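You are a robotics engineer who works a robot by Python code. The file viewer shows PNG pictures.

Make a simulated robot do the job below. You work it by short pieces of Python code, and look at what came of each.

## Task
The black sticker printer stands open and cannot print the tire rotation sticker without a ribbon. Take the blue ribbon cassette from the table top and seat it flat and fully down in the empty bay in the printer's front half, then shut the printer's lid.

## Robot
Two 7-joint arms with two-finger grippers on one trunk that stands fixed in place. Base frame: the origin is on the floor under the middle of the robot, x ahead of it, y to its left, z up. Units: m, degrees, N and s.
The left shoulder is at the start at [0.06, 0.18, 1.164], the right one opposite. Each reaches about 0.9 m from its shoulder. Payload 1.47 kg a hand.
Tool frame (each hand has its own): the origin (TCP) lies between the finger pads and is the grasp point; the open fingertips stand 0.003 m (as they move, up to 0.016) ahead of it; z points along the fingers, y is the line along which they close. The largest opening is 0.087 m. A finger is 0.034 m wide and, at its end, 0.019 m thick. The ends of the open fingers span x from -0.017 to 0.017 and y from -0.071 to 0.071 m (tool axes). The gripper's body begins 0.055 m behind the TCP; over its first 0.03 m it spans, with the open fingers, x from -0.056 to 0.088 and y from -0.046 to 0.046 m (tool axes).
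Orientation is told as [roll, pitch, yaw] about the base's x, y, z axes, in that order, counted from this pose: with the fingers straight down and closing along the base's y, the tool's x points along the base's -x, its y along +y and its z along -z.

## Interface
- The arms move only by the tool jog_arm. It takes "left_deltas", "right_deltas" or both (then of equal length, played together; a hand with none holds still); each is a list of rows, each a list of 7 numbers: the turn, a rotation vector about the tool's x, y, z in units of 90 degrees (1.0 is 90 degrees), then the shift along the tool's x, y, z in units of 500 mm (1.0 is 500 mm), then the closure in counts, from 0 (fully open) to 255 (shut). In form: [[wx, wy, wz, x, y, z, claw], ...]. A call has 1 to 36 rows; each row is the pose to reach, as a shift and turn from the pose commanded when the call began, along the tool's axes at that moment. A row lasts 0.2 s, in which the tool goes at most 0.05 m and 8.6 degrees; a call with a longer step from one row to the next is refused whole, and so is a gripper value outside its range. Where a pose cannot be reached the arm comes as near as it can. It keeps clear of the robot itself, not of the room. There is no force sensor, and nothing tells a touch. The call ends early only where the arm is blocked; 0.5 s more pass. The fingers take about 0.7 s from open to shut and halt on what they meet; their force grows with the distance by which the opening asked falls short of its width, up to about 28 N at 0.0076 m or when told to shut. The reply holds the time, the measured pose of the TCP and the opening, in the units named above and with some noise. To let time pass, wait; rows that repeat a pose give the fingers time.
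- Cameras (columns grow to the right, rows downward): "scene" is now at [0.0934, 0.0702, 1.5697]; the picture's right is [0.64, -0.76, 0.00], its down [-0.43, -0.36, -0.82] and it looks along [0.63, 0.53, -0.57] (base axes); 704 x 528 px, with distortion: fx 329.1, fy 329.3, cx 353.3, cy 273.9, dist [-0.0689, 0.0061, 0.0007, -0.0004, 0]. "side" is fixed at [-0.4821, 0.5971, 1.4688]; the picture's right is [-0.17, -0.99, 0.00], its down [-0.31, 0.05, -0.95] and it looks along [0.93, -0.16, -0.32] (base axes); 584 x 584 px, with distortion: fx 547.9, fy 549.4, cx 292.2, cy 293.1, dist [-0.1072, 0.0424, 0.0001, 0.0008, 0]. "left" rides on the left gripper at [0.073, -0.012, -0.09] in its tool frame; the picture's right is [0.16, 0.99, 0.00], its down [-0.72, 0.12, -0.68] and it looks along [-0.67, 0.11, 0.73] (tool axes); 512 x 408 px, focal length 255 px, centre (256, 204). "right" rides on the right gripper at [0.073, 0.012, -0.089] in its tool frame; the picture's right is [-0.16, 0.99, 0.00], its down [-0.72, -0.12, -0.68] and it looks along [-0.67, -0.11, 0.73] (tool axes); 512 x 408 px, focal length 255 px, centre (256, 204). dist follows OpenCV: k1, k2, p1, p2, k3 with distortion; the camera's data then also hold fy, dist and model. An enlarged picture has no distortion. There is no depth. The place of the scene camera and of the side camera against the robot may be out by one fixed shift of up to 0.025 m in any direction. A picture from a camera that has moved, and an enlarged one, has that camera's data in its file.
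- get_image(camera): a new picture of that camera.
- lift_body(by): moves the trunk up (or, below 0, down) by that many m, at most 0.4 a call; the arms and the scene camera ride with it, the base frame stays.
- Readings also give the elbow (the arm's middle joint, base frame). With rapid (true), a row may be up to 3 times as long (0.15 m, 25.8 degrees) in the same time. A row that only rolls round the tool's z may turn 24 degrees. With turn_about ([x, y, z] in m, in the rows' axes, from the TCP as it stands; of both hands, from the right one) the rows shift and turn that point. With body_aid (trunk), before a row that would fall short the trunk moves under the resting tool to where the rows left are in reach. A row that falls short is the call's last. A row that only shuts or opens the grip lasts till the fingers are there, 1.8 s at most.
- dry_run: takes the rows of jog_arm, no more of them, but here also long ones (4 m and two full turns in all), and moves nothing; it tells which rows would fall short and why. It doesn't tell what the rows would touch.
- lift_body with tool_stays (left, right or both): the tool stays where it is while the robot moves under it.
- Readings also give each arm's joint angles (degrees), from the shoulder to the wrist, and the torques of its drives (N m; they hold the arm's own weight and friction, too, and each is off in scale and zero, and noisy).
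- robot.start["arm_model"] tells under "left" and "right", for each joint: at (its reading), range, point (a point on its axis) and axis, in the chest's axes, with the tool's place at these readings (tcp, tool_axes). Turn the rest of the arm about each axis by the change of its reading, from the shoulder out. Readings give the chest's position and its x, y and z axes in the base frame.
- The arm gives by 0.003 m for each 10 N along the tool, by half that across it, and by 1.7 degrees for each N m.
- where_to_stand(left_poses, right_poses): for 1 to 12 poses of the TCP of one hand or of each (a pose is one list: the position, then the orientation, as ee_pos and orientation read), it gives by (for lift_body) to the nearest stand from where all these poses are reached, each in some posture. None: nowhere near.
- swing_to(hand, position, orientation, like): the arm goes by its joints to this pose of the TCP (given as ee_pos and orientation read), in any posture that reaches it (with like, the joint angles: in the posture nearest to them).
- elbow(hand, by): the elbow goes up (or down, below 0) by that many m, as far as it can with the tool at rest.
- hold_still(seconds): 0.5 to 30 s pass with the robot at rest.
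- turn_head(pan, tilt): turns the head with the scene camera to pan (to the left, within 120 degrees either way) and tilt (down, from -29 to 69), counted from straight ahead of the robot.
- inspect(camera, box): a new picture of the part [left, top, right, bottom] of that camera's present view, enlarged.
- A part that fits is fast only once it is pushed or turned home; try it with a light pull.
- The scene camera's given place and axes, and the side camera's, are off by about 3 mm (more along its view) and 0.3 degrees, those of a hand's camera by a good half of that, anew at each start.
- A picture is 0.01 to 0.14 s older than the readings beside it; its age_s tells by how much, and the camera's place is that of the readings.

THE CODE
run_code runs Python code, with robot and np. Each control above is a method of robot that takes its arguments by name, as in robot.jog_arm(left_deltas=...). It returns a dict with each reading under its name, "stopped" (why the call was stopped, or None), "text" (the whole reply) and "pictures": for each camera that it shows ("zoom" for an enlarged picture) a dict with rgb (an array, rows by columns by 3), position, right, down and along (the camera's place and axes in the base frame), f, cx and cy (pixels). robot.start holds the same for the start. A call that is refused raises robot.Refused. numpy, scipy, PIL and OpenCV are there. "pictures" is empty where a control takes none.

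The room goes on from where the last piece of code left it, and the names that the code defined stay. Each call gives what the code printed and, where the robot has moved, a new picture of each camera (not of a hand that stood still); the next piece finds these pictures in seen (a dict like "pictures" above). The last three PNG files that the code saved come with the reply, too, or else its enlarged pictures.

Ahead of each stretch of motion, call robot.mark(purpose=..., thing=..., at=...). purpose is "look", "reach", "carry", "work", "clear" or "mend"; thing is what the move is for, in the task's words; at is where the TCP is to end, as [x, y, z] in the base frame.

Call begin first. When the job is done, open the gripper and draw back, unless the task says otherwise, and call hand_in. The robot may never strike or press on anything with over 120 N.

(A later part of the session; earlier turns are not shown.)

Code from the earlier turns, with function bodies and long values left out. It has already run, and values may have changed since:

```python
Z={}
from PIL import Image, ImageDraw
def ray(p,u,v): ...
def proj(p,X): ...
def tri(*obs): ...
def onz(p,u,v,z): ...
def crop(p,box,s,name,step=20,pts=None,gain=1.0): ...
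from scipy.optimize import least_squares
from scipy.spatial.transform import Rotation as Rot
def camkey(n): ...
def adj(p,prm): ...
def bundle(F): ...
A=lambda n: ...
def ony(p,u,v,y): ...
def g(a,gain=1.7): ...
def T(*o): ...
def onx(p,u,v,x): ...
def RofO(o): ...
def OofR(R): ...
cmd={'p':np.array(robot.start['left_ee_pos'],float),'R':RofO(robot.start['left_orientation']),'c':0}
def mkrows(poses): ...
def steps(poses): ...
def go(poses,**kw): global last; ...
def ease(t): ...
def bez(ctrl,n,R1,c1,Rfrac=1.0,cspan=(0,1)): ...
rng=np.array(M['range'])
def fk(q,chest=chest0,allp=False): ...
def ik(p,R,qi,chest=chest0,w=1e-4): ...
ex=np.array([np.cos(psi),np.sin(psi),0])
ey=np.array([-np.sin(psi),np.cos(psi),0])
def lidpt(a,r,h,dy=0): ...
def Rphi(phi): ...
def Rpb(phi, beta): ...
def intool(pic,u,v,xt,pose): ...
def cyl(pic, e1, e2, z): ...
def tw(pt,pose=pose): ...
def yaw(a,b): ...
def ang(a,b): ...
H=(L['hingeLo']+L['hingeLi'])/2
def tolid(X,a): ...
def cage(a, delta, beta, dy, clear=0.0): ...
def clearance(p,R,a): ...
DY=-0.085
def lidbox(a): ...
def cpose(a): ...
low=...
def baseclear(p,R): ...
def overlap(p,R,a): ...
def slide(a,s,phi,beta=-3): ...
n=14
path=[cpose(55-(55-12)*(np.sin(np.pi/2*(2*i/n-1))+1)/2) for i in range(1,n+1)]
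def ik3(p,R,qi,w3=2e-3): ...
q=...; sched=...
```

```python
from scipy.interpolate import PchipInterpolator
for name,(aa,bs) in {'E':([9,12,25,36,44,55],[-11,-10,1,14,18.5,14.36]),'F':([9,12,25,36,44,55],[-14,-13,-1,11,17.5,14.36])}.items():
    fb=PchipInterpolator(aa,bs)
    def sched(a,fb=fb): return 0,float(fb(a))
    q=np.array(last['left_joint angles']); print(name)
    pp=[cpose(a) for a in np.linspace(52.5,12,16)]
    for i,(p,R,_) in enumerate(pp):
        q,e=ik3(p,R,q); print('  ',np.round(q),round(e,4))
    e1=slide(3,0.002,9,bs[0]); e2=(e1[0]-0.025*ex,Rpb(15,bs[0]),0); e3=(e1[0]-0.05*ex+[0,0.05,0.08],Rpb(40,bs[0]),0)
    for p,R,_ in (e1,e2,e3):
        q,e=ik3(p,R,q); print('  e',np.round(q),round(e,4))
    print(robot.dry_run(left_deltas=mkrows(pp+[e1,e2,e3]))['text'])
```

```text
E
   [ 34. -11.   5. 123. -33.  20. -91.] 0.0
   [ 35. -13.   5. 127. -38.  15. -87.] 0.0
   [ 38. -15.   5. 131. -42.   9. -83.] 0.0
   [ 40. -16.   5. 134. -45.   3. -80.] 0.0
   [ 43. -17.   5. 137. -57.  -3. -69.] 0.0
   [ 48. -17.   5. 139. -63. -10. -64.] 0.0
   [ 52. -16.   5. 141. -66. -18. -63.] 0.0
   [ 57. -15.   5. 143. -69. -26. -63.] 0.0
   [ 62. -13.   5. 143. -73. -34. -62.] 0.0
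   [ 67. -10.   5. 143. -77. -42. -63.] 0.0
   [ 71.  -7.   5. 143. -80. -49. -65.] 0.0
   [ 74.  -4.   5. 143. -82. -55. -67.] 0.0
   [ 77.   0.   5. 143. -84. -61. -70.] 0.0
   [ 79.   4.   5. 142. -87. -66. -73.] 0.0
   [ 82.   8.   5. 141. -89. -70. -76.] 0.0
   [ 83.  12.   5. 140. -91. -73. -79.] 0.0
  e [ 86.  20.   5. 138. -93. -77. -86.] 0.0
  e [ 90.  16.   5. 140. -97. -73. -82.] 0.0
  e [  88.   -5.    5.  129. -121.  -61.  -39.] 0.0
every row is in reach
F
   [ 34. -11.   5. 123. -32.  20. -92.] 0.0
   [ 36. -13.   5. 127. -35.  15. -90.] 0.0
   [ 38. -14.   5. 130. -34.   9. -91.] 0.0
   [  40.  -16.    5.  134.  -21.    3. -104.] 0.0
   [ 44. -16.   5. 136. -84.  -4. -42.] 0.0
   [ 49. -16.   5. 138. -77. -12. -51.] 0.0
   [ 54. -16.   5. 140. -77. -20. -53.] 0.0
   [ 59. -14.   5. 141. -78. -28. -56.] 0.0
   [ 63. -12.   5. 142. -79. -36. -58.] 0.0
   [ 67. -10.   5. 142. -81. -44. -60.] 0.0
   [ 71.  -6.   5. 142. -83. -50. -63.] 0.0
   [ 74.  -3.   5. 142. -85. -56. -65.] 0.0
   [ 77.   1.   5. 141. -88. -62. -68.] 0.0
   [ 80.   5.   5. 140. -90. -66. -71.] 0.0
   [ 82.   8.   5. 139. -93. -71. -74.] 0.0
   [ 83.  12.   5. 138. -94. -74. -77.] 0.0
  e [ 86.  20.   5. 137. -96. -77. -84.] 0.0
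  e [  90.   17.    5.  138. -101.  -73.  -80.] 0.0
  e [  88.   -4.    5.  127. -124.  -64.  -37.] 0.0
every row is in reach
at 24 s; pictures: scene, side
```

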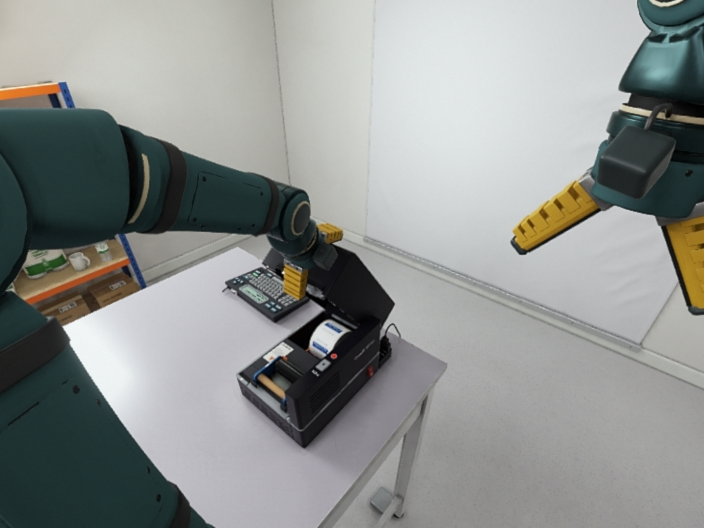

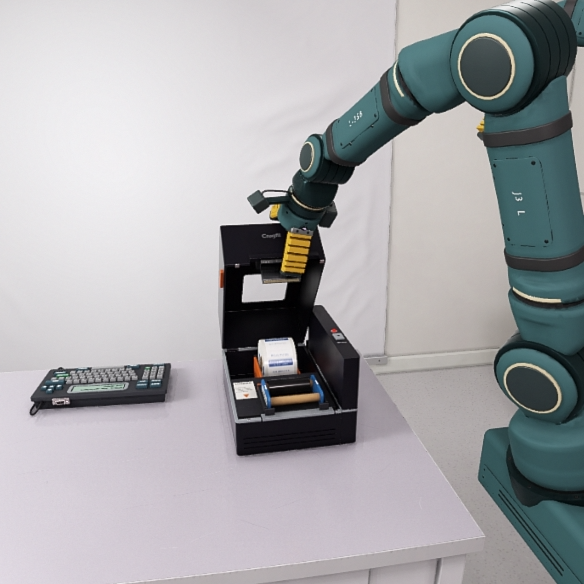

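```python
fb=PchipInterpolator([9,12,25,36,44,55],[-11,-10,1,14,18.5,14.36])
def sched(a): return 0,float(fb(a))
w=np.r_[0.3,0.7,np.ones(12),0.8,0.5,0.25]; aa=55-43*np.cumsum(w)/w.sum()
path=[cpose(a) for a in aa]
print(steps(path))
r=go(path)
Z['y_lid']=robot.get_image(camera='left')['pictures']['left']
Z['s_h12']=robot.inspect(camera='side',box=[205,300,375,470])['pictures']['zoom']
Z['c_h12']=robot.inspect(camera='scene',box=[190,290,410,455])['pictures']['zoom']
crop(Z['y_lid'],(0,0,512,408),2,'a.png',pts=[proj(Z['y_lid'],p) for p in lidbox(12)],gain=1.5)
crop(Z['s_h12'],(0,0,584,584),1.6,'b.png',pts=[proj(A('s_h12'),p) for p in lidbox(12)],gain=1.5)
Image.fromarray(g(Z['c_h12']['rgb'],1.5)).save('c.png')
print(cmd['p'],OofR(cmd['R']))
```

```text
(np.float64(0.014047266682851922), np.float64(4.9277733216629365))
stopped None | t 28.2 pos [0.3054, 0.454, 1.0878] ori [78.2, -2.1, -98.0] w 0.0876 
 q [-38.4, -30.4, -107.3, 140.5, -99.2, -45.7, -77.0] tau [1.38, 9.35, 5.19, -2.06, 0.12, -1.78, -0.12] elbow [-0.0711, 0.4254, 1.4006] chest [0.0296, -0.0002, 1.164]
[0.3062 0.4542 1.089 ] [ 78.1771  -2.069  -98.1857]
at 28 s; pictures: scene, left, side, a.png, b.png, c.png
```

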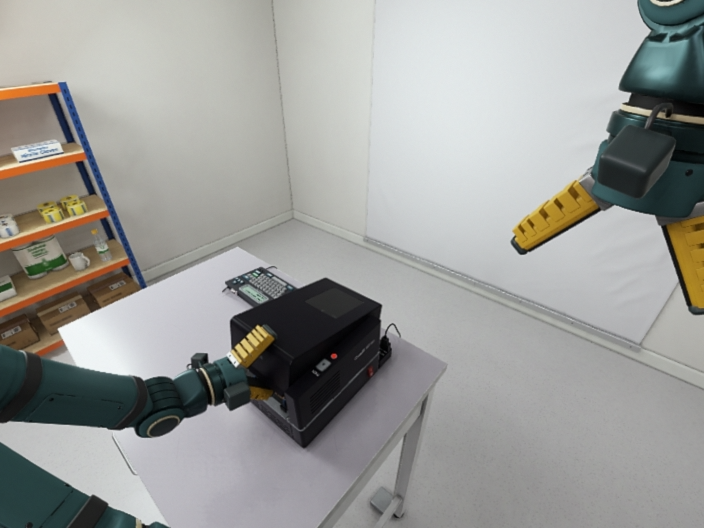

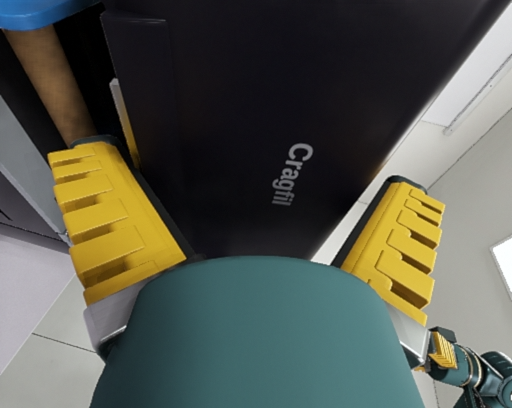

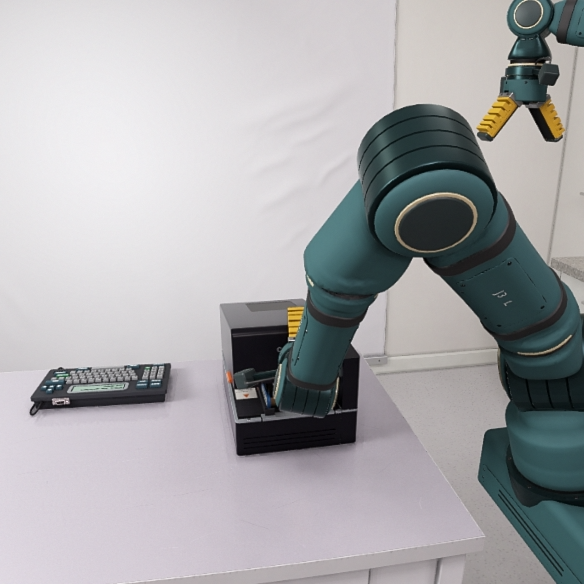

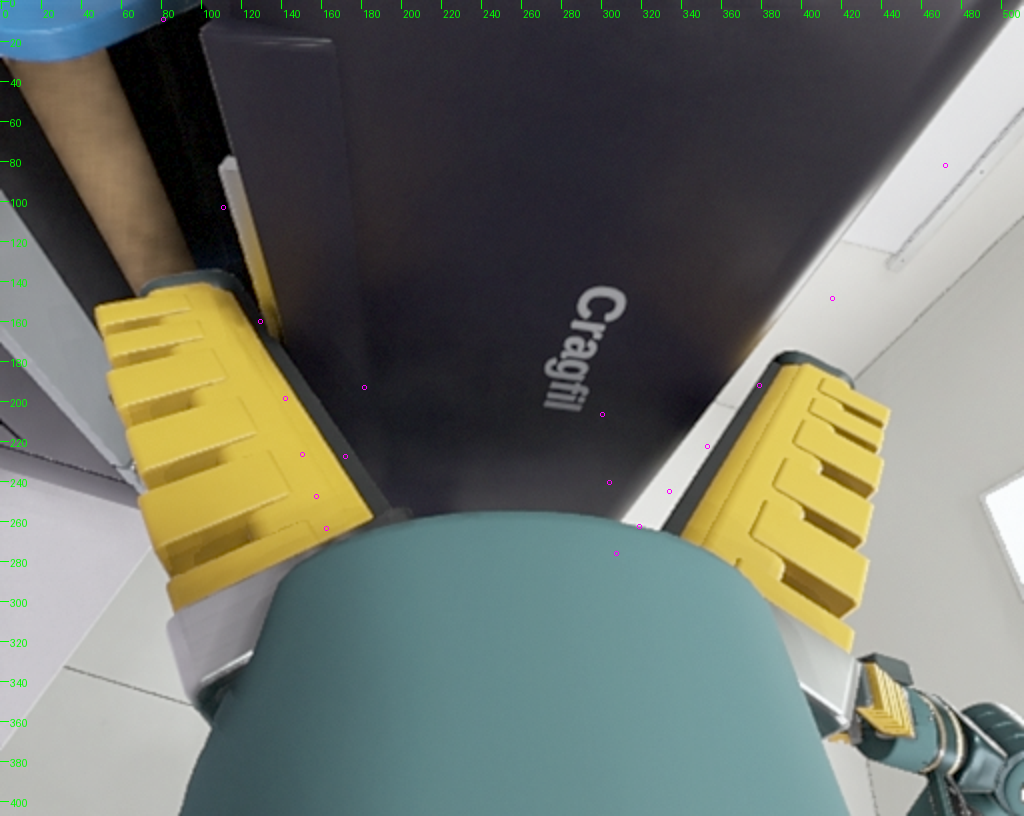

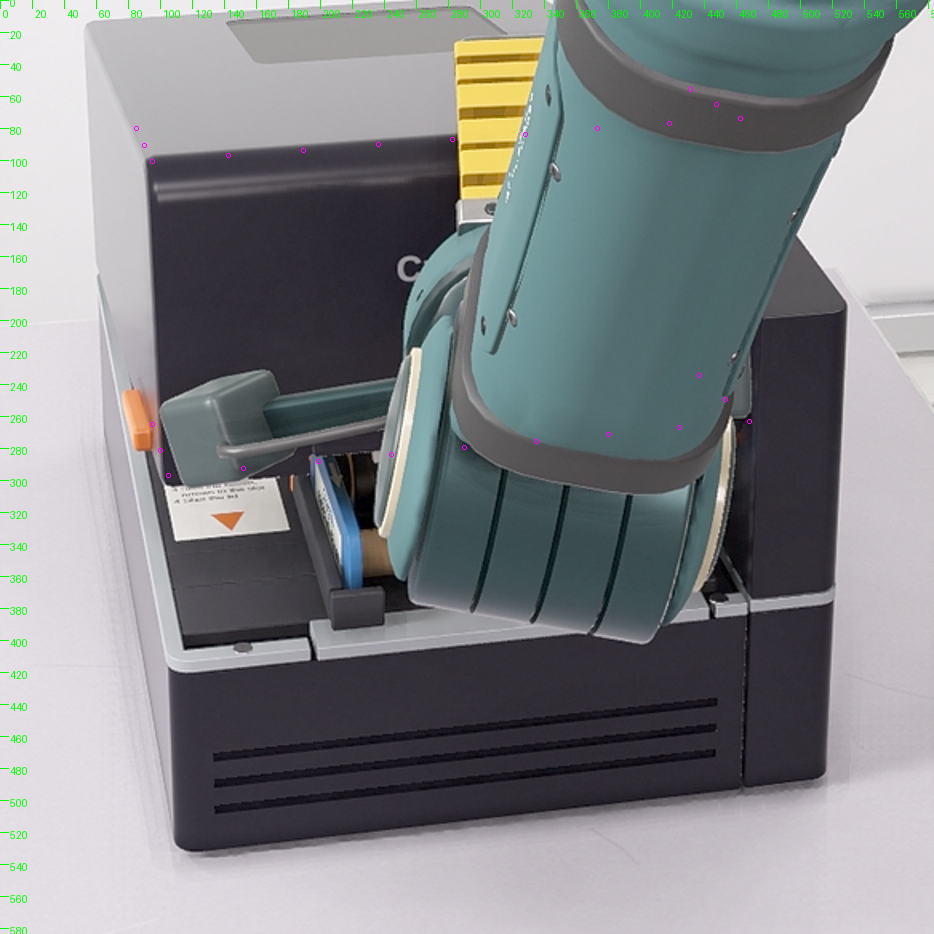

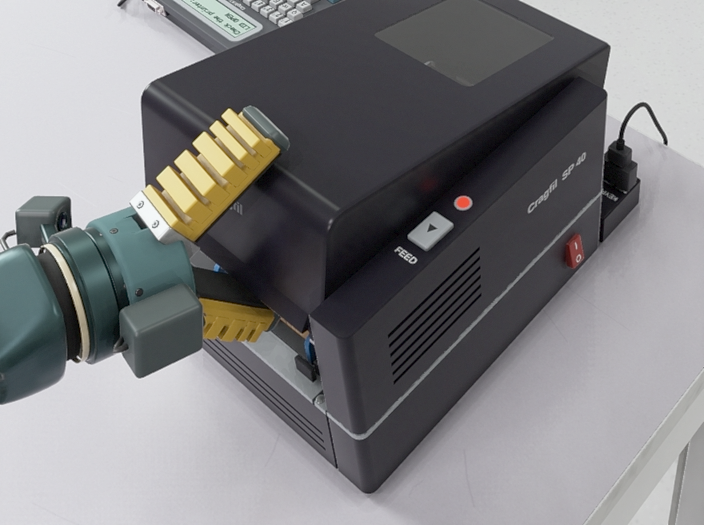

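```python
wp=[slide(a,s,phi,-10.5) for a,s,phi in[(11.2,0.0115,11.7),(9.8,0.010,11),(8.2,0.0075,10.5),(6.7,0.0045,10),(5.4,0.0015,10),(4.5,-0.001,10),(3.8,-0.003,10),(3.3,-0.005,10)]]
pe=wp[-1][0]
wp+=[(pe-d*ex+[0,0,dz],Rpb(phi,-10.5),0) for d,dz,phi in[(0.003,0,10),(0.008,0,10.5),(0.015,0,11.5),(0.02,0,12)]]
for (p,R,_),a in zip(wp,[11.2,9.8,8.2,6.7,5.4,4.5,3.8,3.3,3,0,0,0]): print(p,round(overlap(p,R,a),4),round(baseclear(p,R),4))
print(steps(wp)); print(robot.dry_run(left_deltas=mkrows(wp))['text'])
```

```text
[0.3064 0.4542 1.0873] 0.0138 0.0264
[0.3036 0.4542 1.082 ] 0.0124 0.0208
[0.3003 0.4541 1.0764] 0.0099 0.015
[0.2968 0.454  1.0716] 0.0069 0.0101
[0.2941 0.4539 1.0675] 0.0039 0.0073
[0.292  0.4538 1.065 ] 0.0015 0.0048
[0.2904 0.4538 1.0631] -0.0005 0.0029
[0.2889 0.4538 1.0621] -0.0025 0.0019
[0.2859 0.4537 1.0621] -0.0055 0.0039
[0.2809 0.4535 1.0621] -0.0196 0.0092
[0.2739 0.4533 1.0621] -0.0251 0.0129
[0.2689 0.4532 1.0621] -0.0287 0.0168
(np.float64(0.006999999999999971), np.float64(1.0000000000000007))
every row is in reach
at 28 s; pictures: scene, side
```

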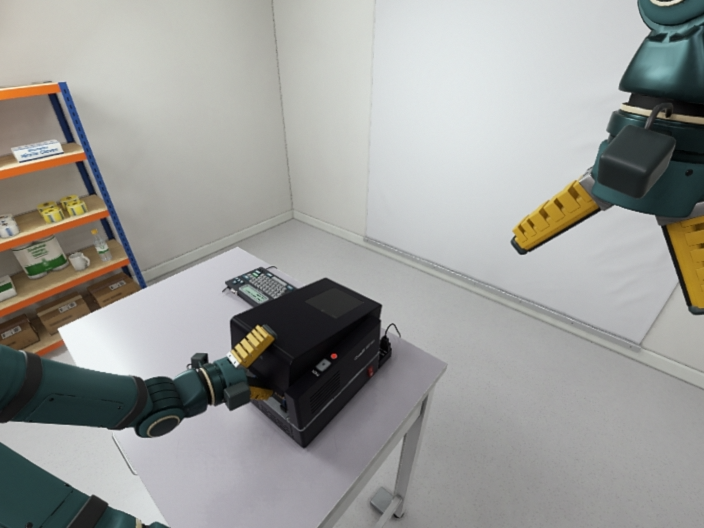

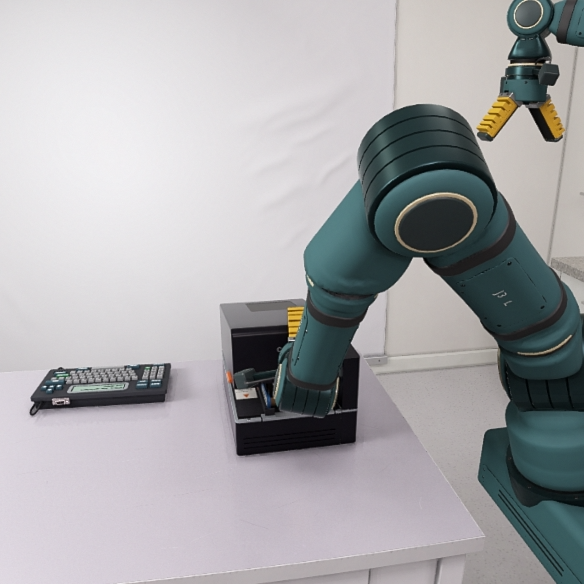

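```python
wp=[(p+[0,0,0.0015*min(1,i/4)],R,c) for i,(p,R,c) in enumerate(wp)]
r=go(wp)
Z['z_lid']=robot.get_image(camera='left')['pictures']['left']
Z['s_h13']=robot.inspect(camera='side',box=[205,300,375,470])['pictures']['zoom']
Z['c_h13']=robot.inspect(camera='scene',box=[190,290,410,455])['pictures']['zoom']
Z['s_key']=robot.inspect(camera='side',box=[50,340,150,440])['pictures']['zoom']
crop(Z['s_h13'],(0,0,584,584),1.6,'b.png',pts=[proj(A('s_h13'),p) for p in lidbox(0)],gain=1.5)
Image.fromarray(g(Z['c_h13']['rgb'],1.5)).save('c.png')
Z['c_key']=robot.inspect(camera='scene',box=[215,255,333,343])['pictures']['zoom']
Image.fromarray(np.hstack([Z['s_key']['rgb'][:525],Z['c_key']['rgb'][:525]])).save('a.png')
```

```text
stopped None | t 31.0 pos [0.2679, 0.4516, 1.0633] ori [78.2, -2.4, -98.6] w 0.0873 
 q [-36.8, -33.3, -113.6, 140.3, -107.3, -48.2, -77.1] tau [2.33, 9.91, 4.27, -1.26, 0.12, -1.44, -0.08] elbow [-0.0887, 0.4279, 1.3888] chest [0.0297, -0.0004, 1.1636]
at 31 s; pictures: scene, left, side, b.png, c.png, a.png
```

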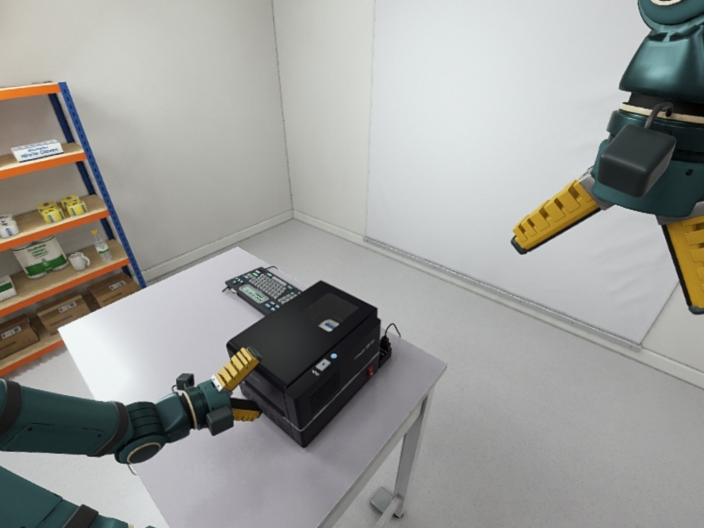

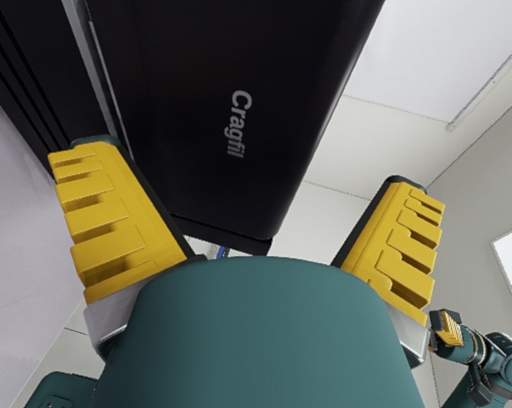

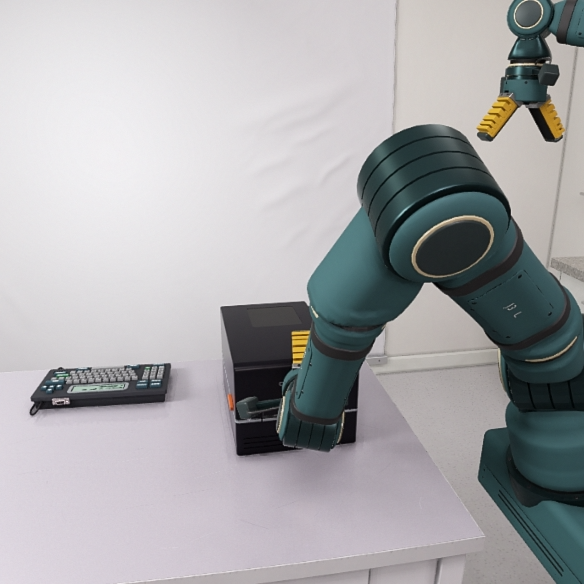

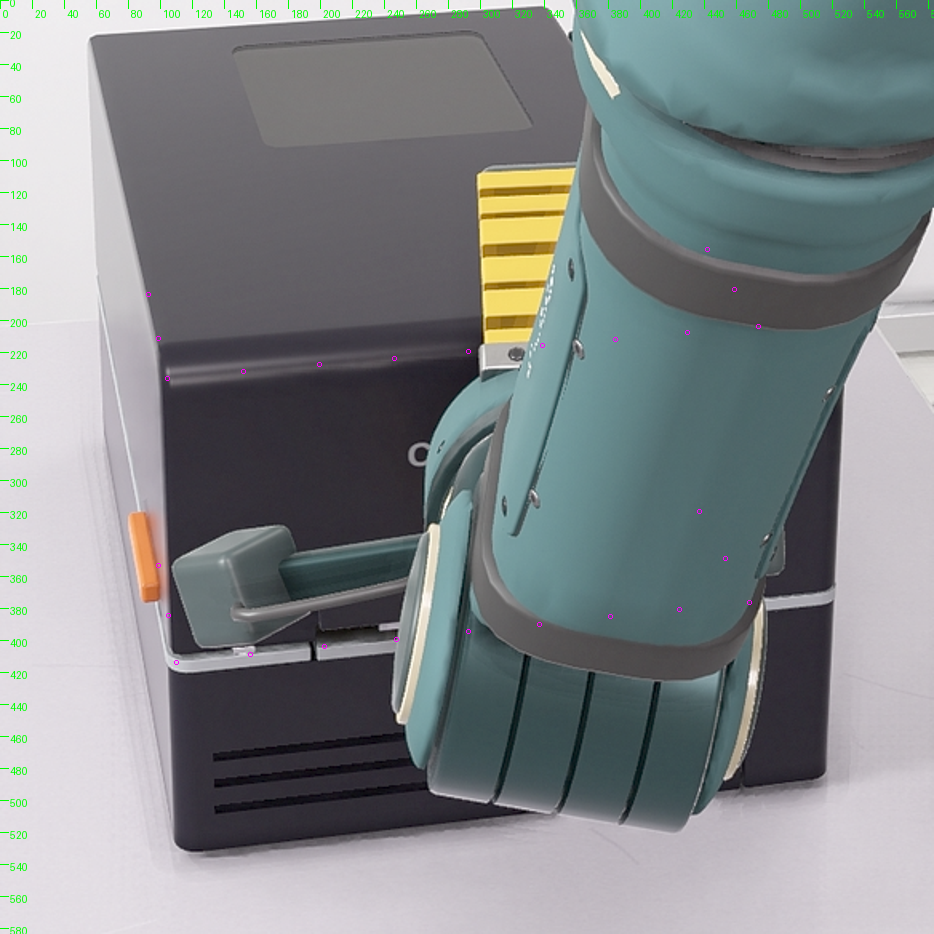

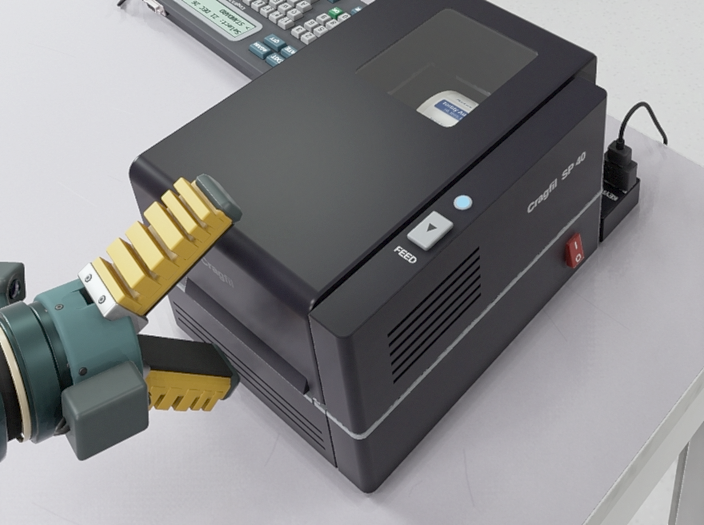

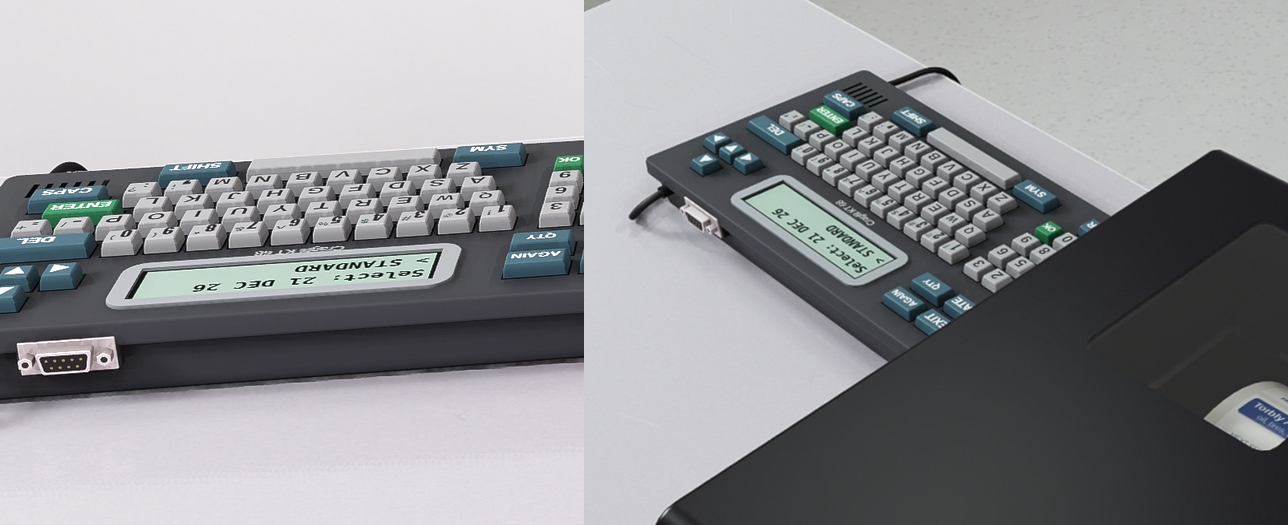

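```python
p0=cmd['p'].copy(); pe=p0+[-0.07,0.08,0.11]
path=bez([p0+[-0.04,0.02,0.015],pe],8,Rpb(25,-10.5),0)
print(steps(path),[round(clearance(p,R,0),3) for p,R,_ in path])
t=robot.dry_run(left_deltas=mkrows(path))['text']; print(t)
if t.startswith('every row'):
    robot.mark(purpose='clear',thing="printer's lid",at=list(map(float,pe)))
    r=go(path)
    robot.inspect(camera='side',box=[205,300,375,470])
    robot.inspect(camera='scene',box=[190,270,430,450])
```

```text
(np.float64(0.028674110751109188), np.float64(2.3867187500000018)) [np.float64(0.022), np.float64(0.036), np.float64(0.052), np.float64(0.067), np.float64(0.079), np.float64(0.09), np.float64(0.1), np.float64(0.104)]
every row is in reach
stopped None | t 32.9 pos [0.1982, 0.531, 1.1737] ori [65.2, -4.8, -98.2] w 0.0873 
 q [-8.9, 5.7, -108.1, 124.2, -113.0, -86.3, -51.3] tau [0.58, -0.15, -1.5, -5.7, 0.71, -1.1, -0.14] elbow [0.0892, 0.3332, 1.4947] chest [0.0293, -0.0002, 1.1641]
at 33 s; pictures: scene, left, side, 107_zoom.png, 108_zoom.png
```

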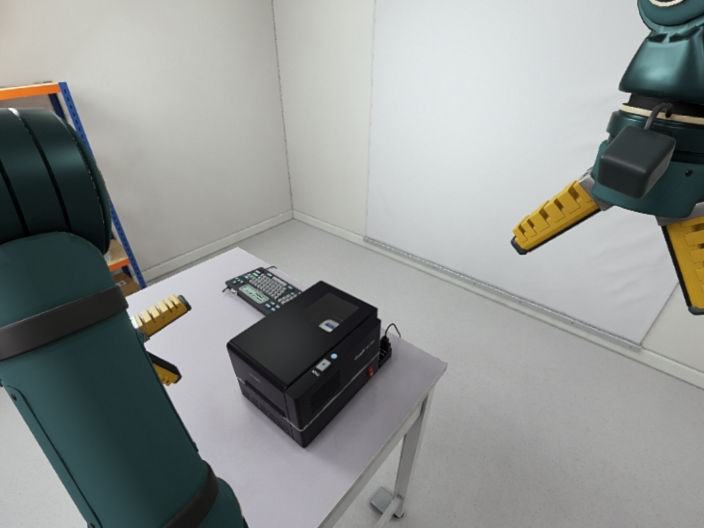

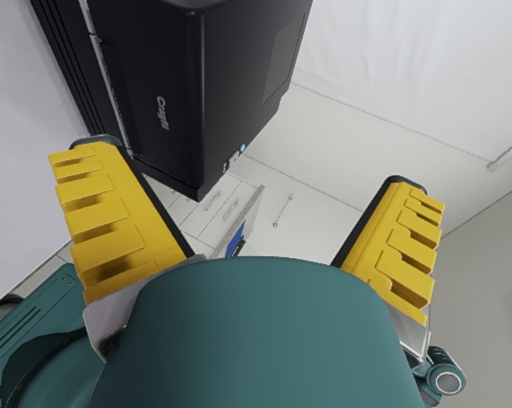

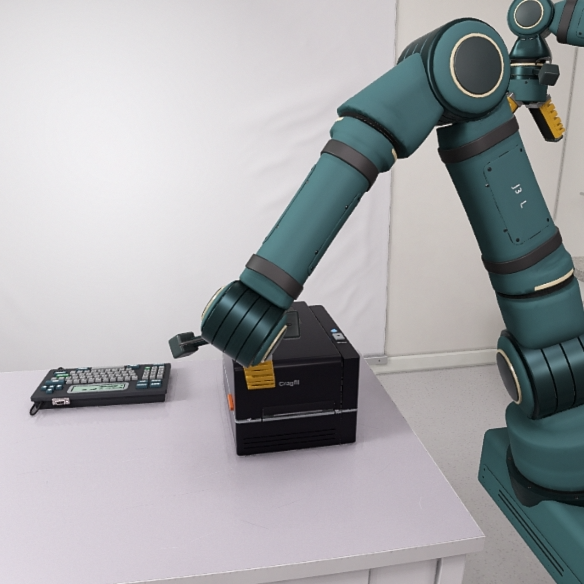

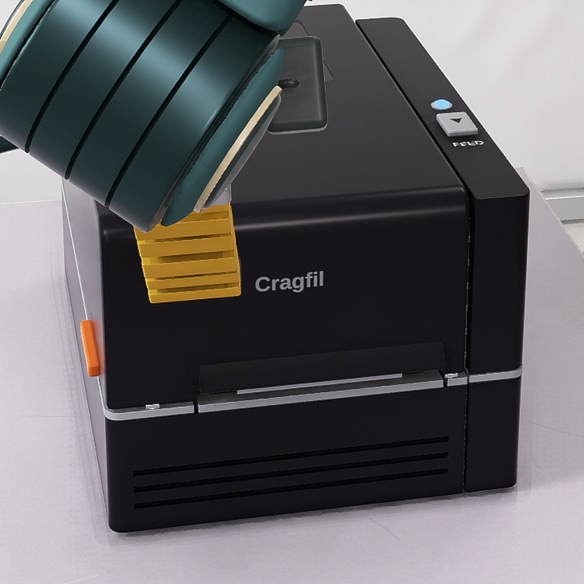

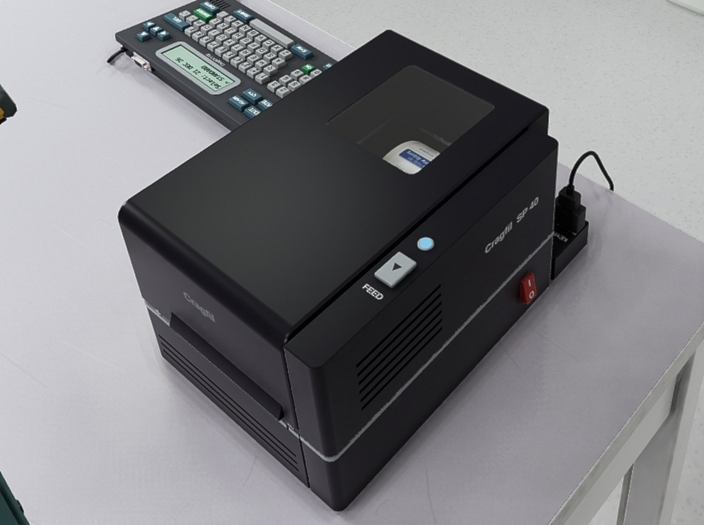

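Request:
hand_in()

```text
Handed in.
```

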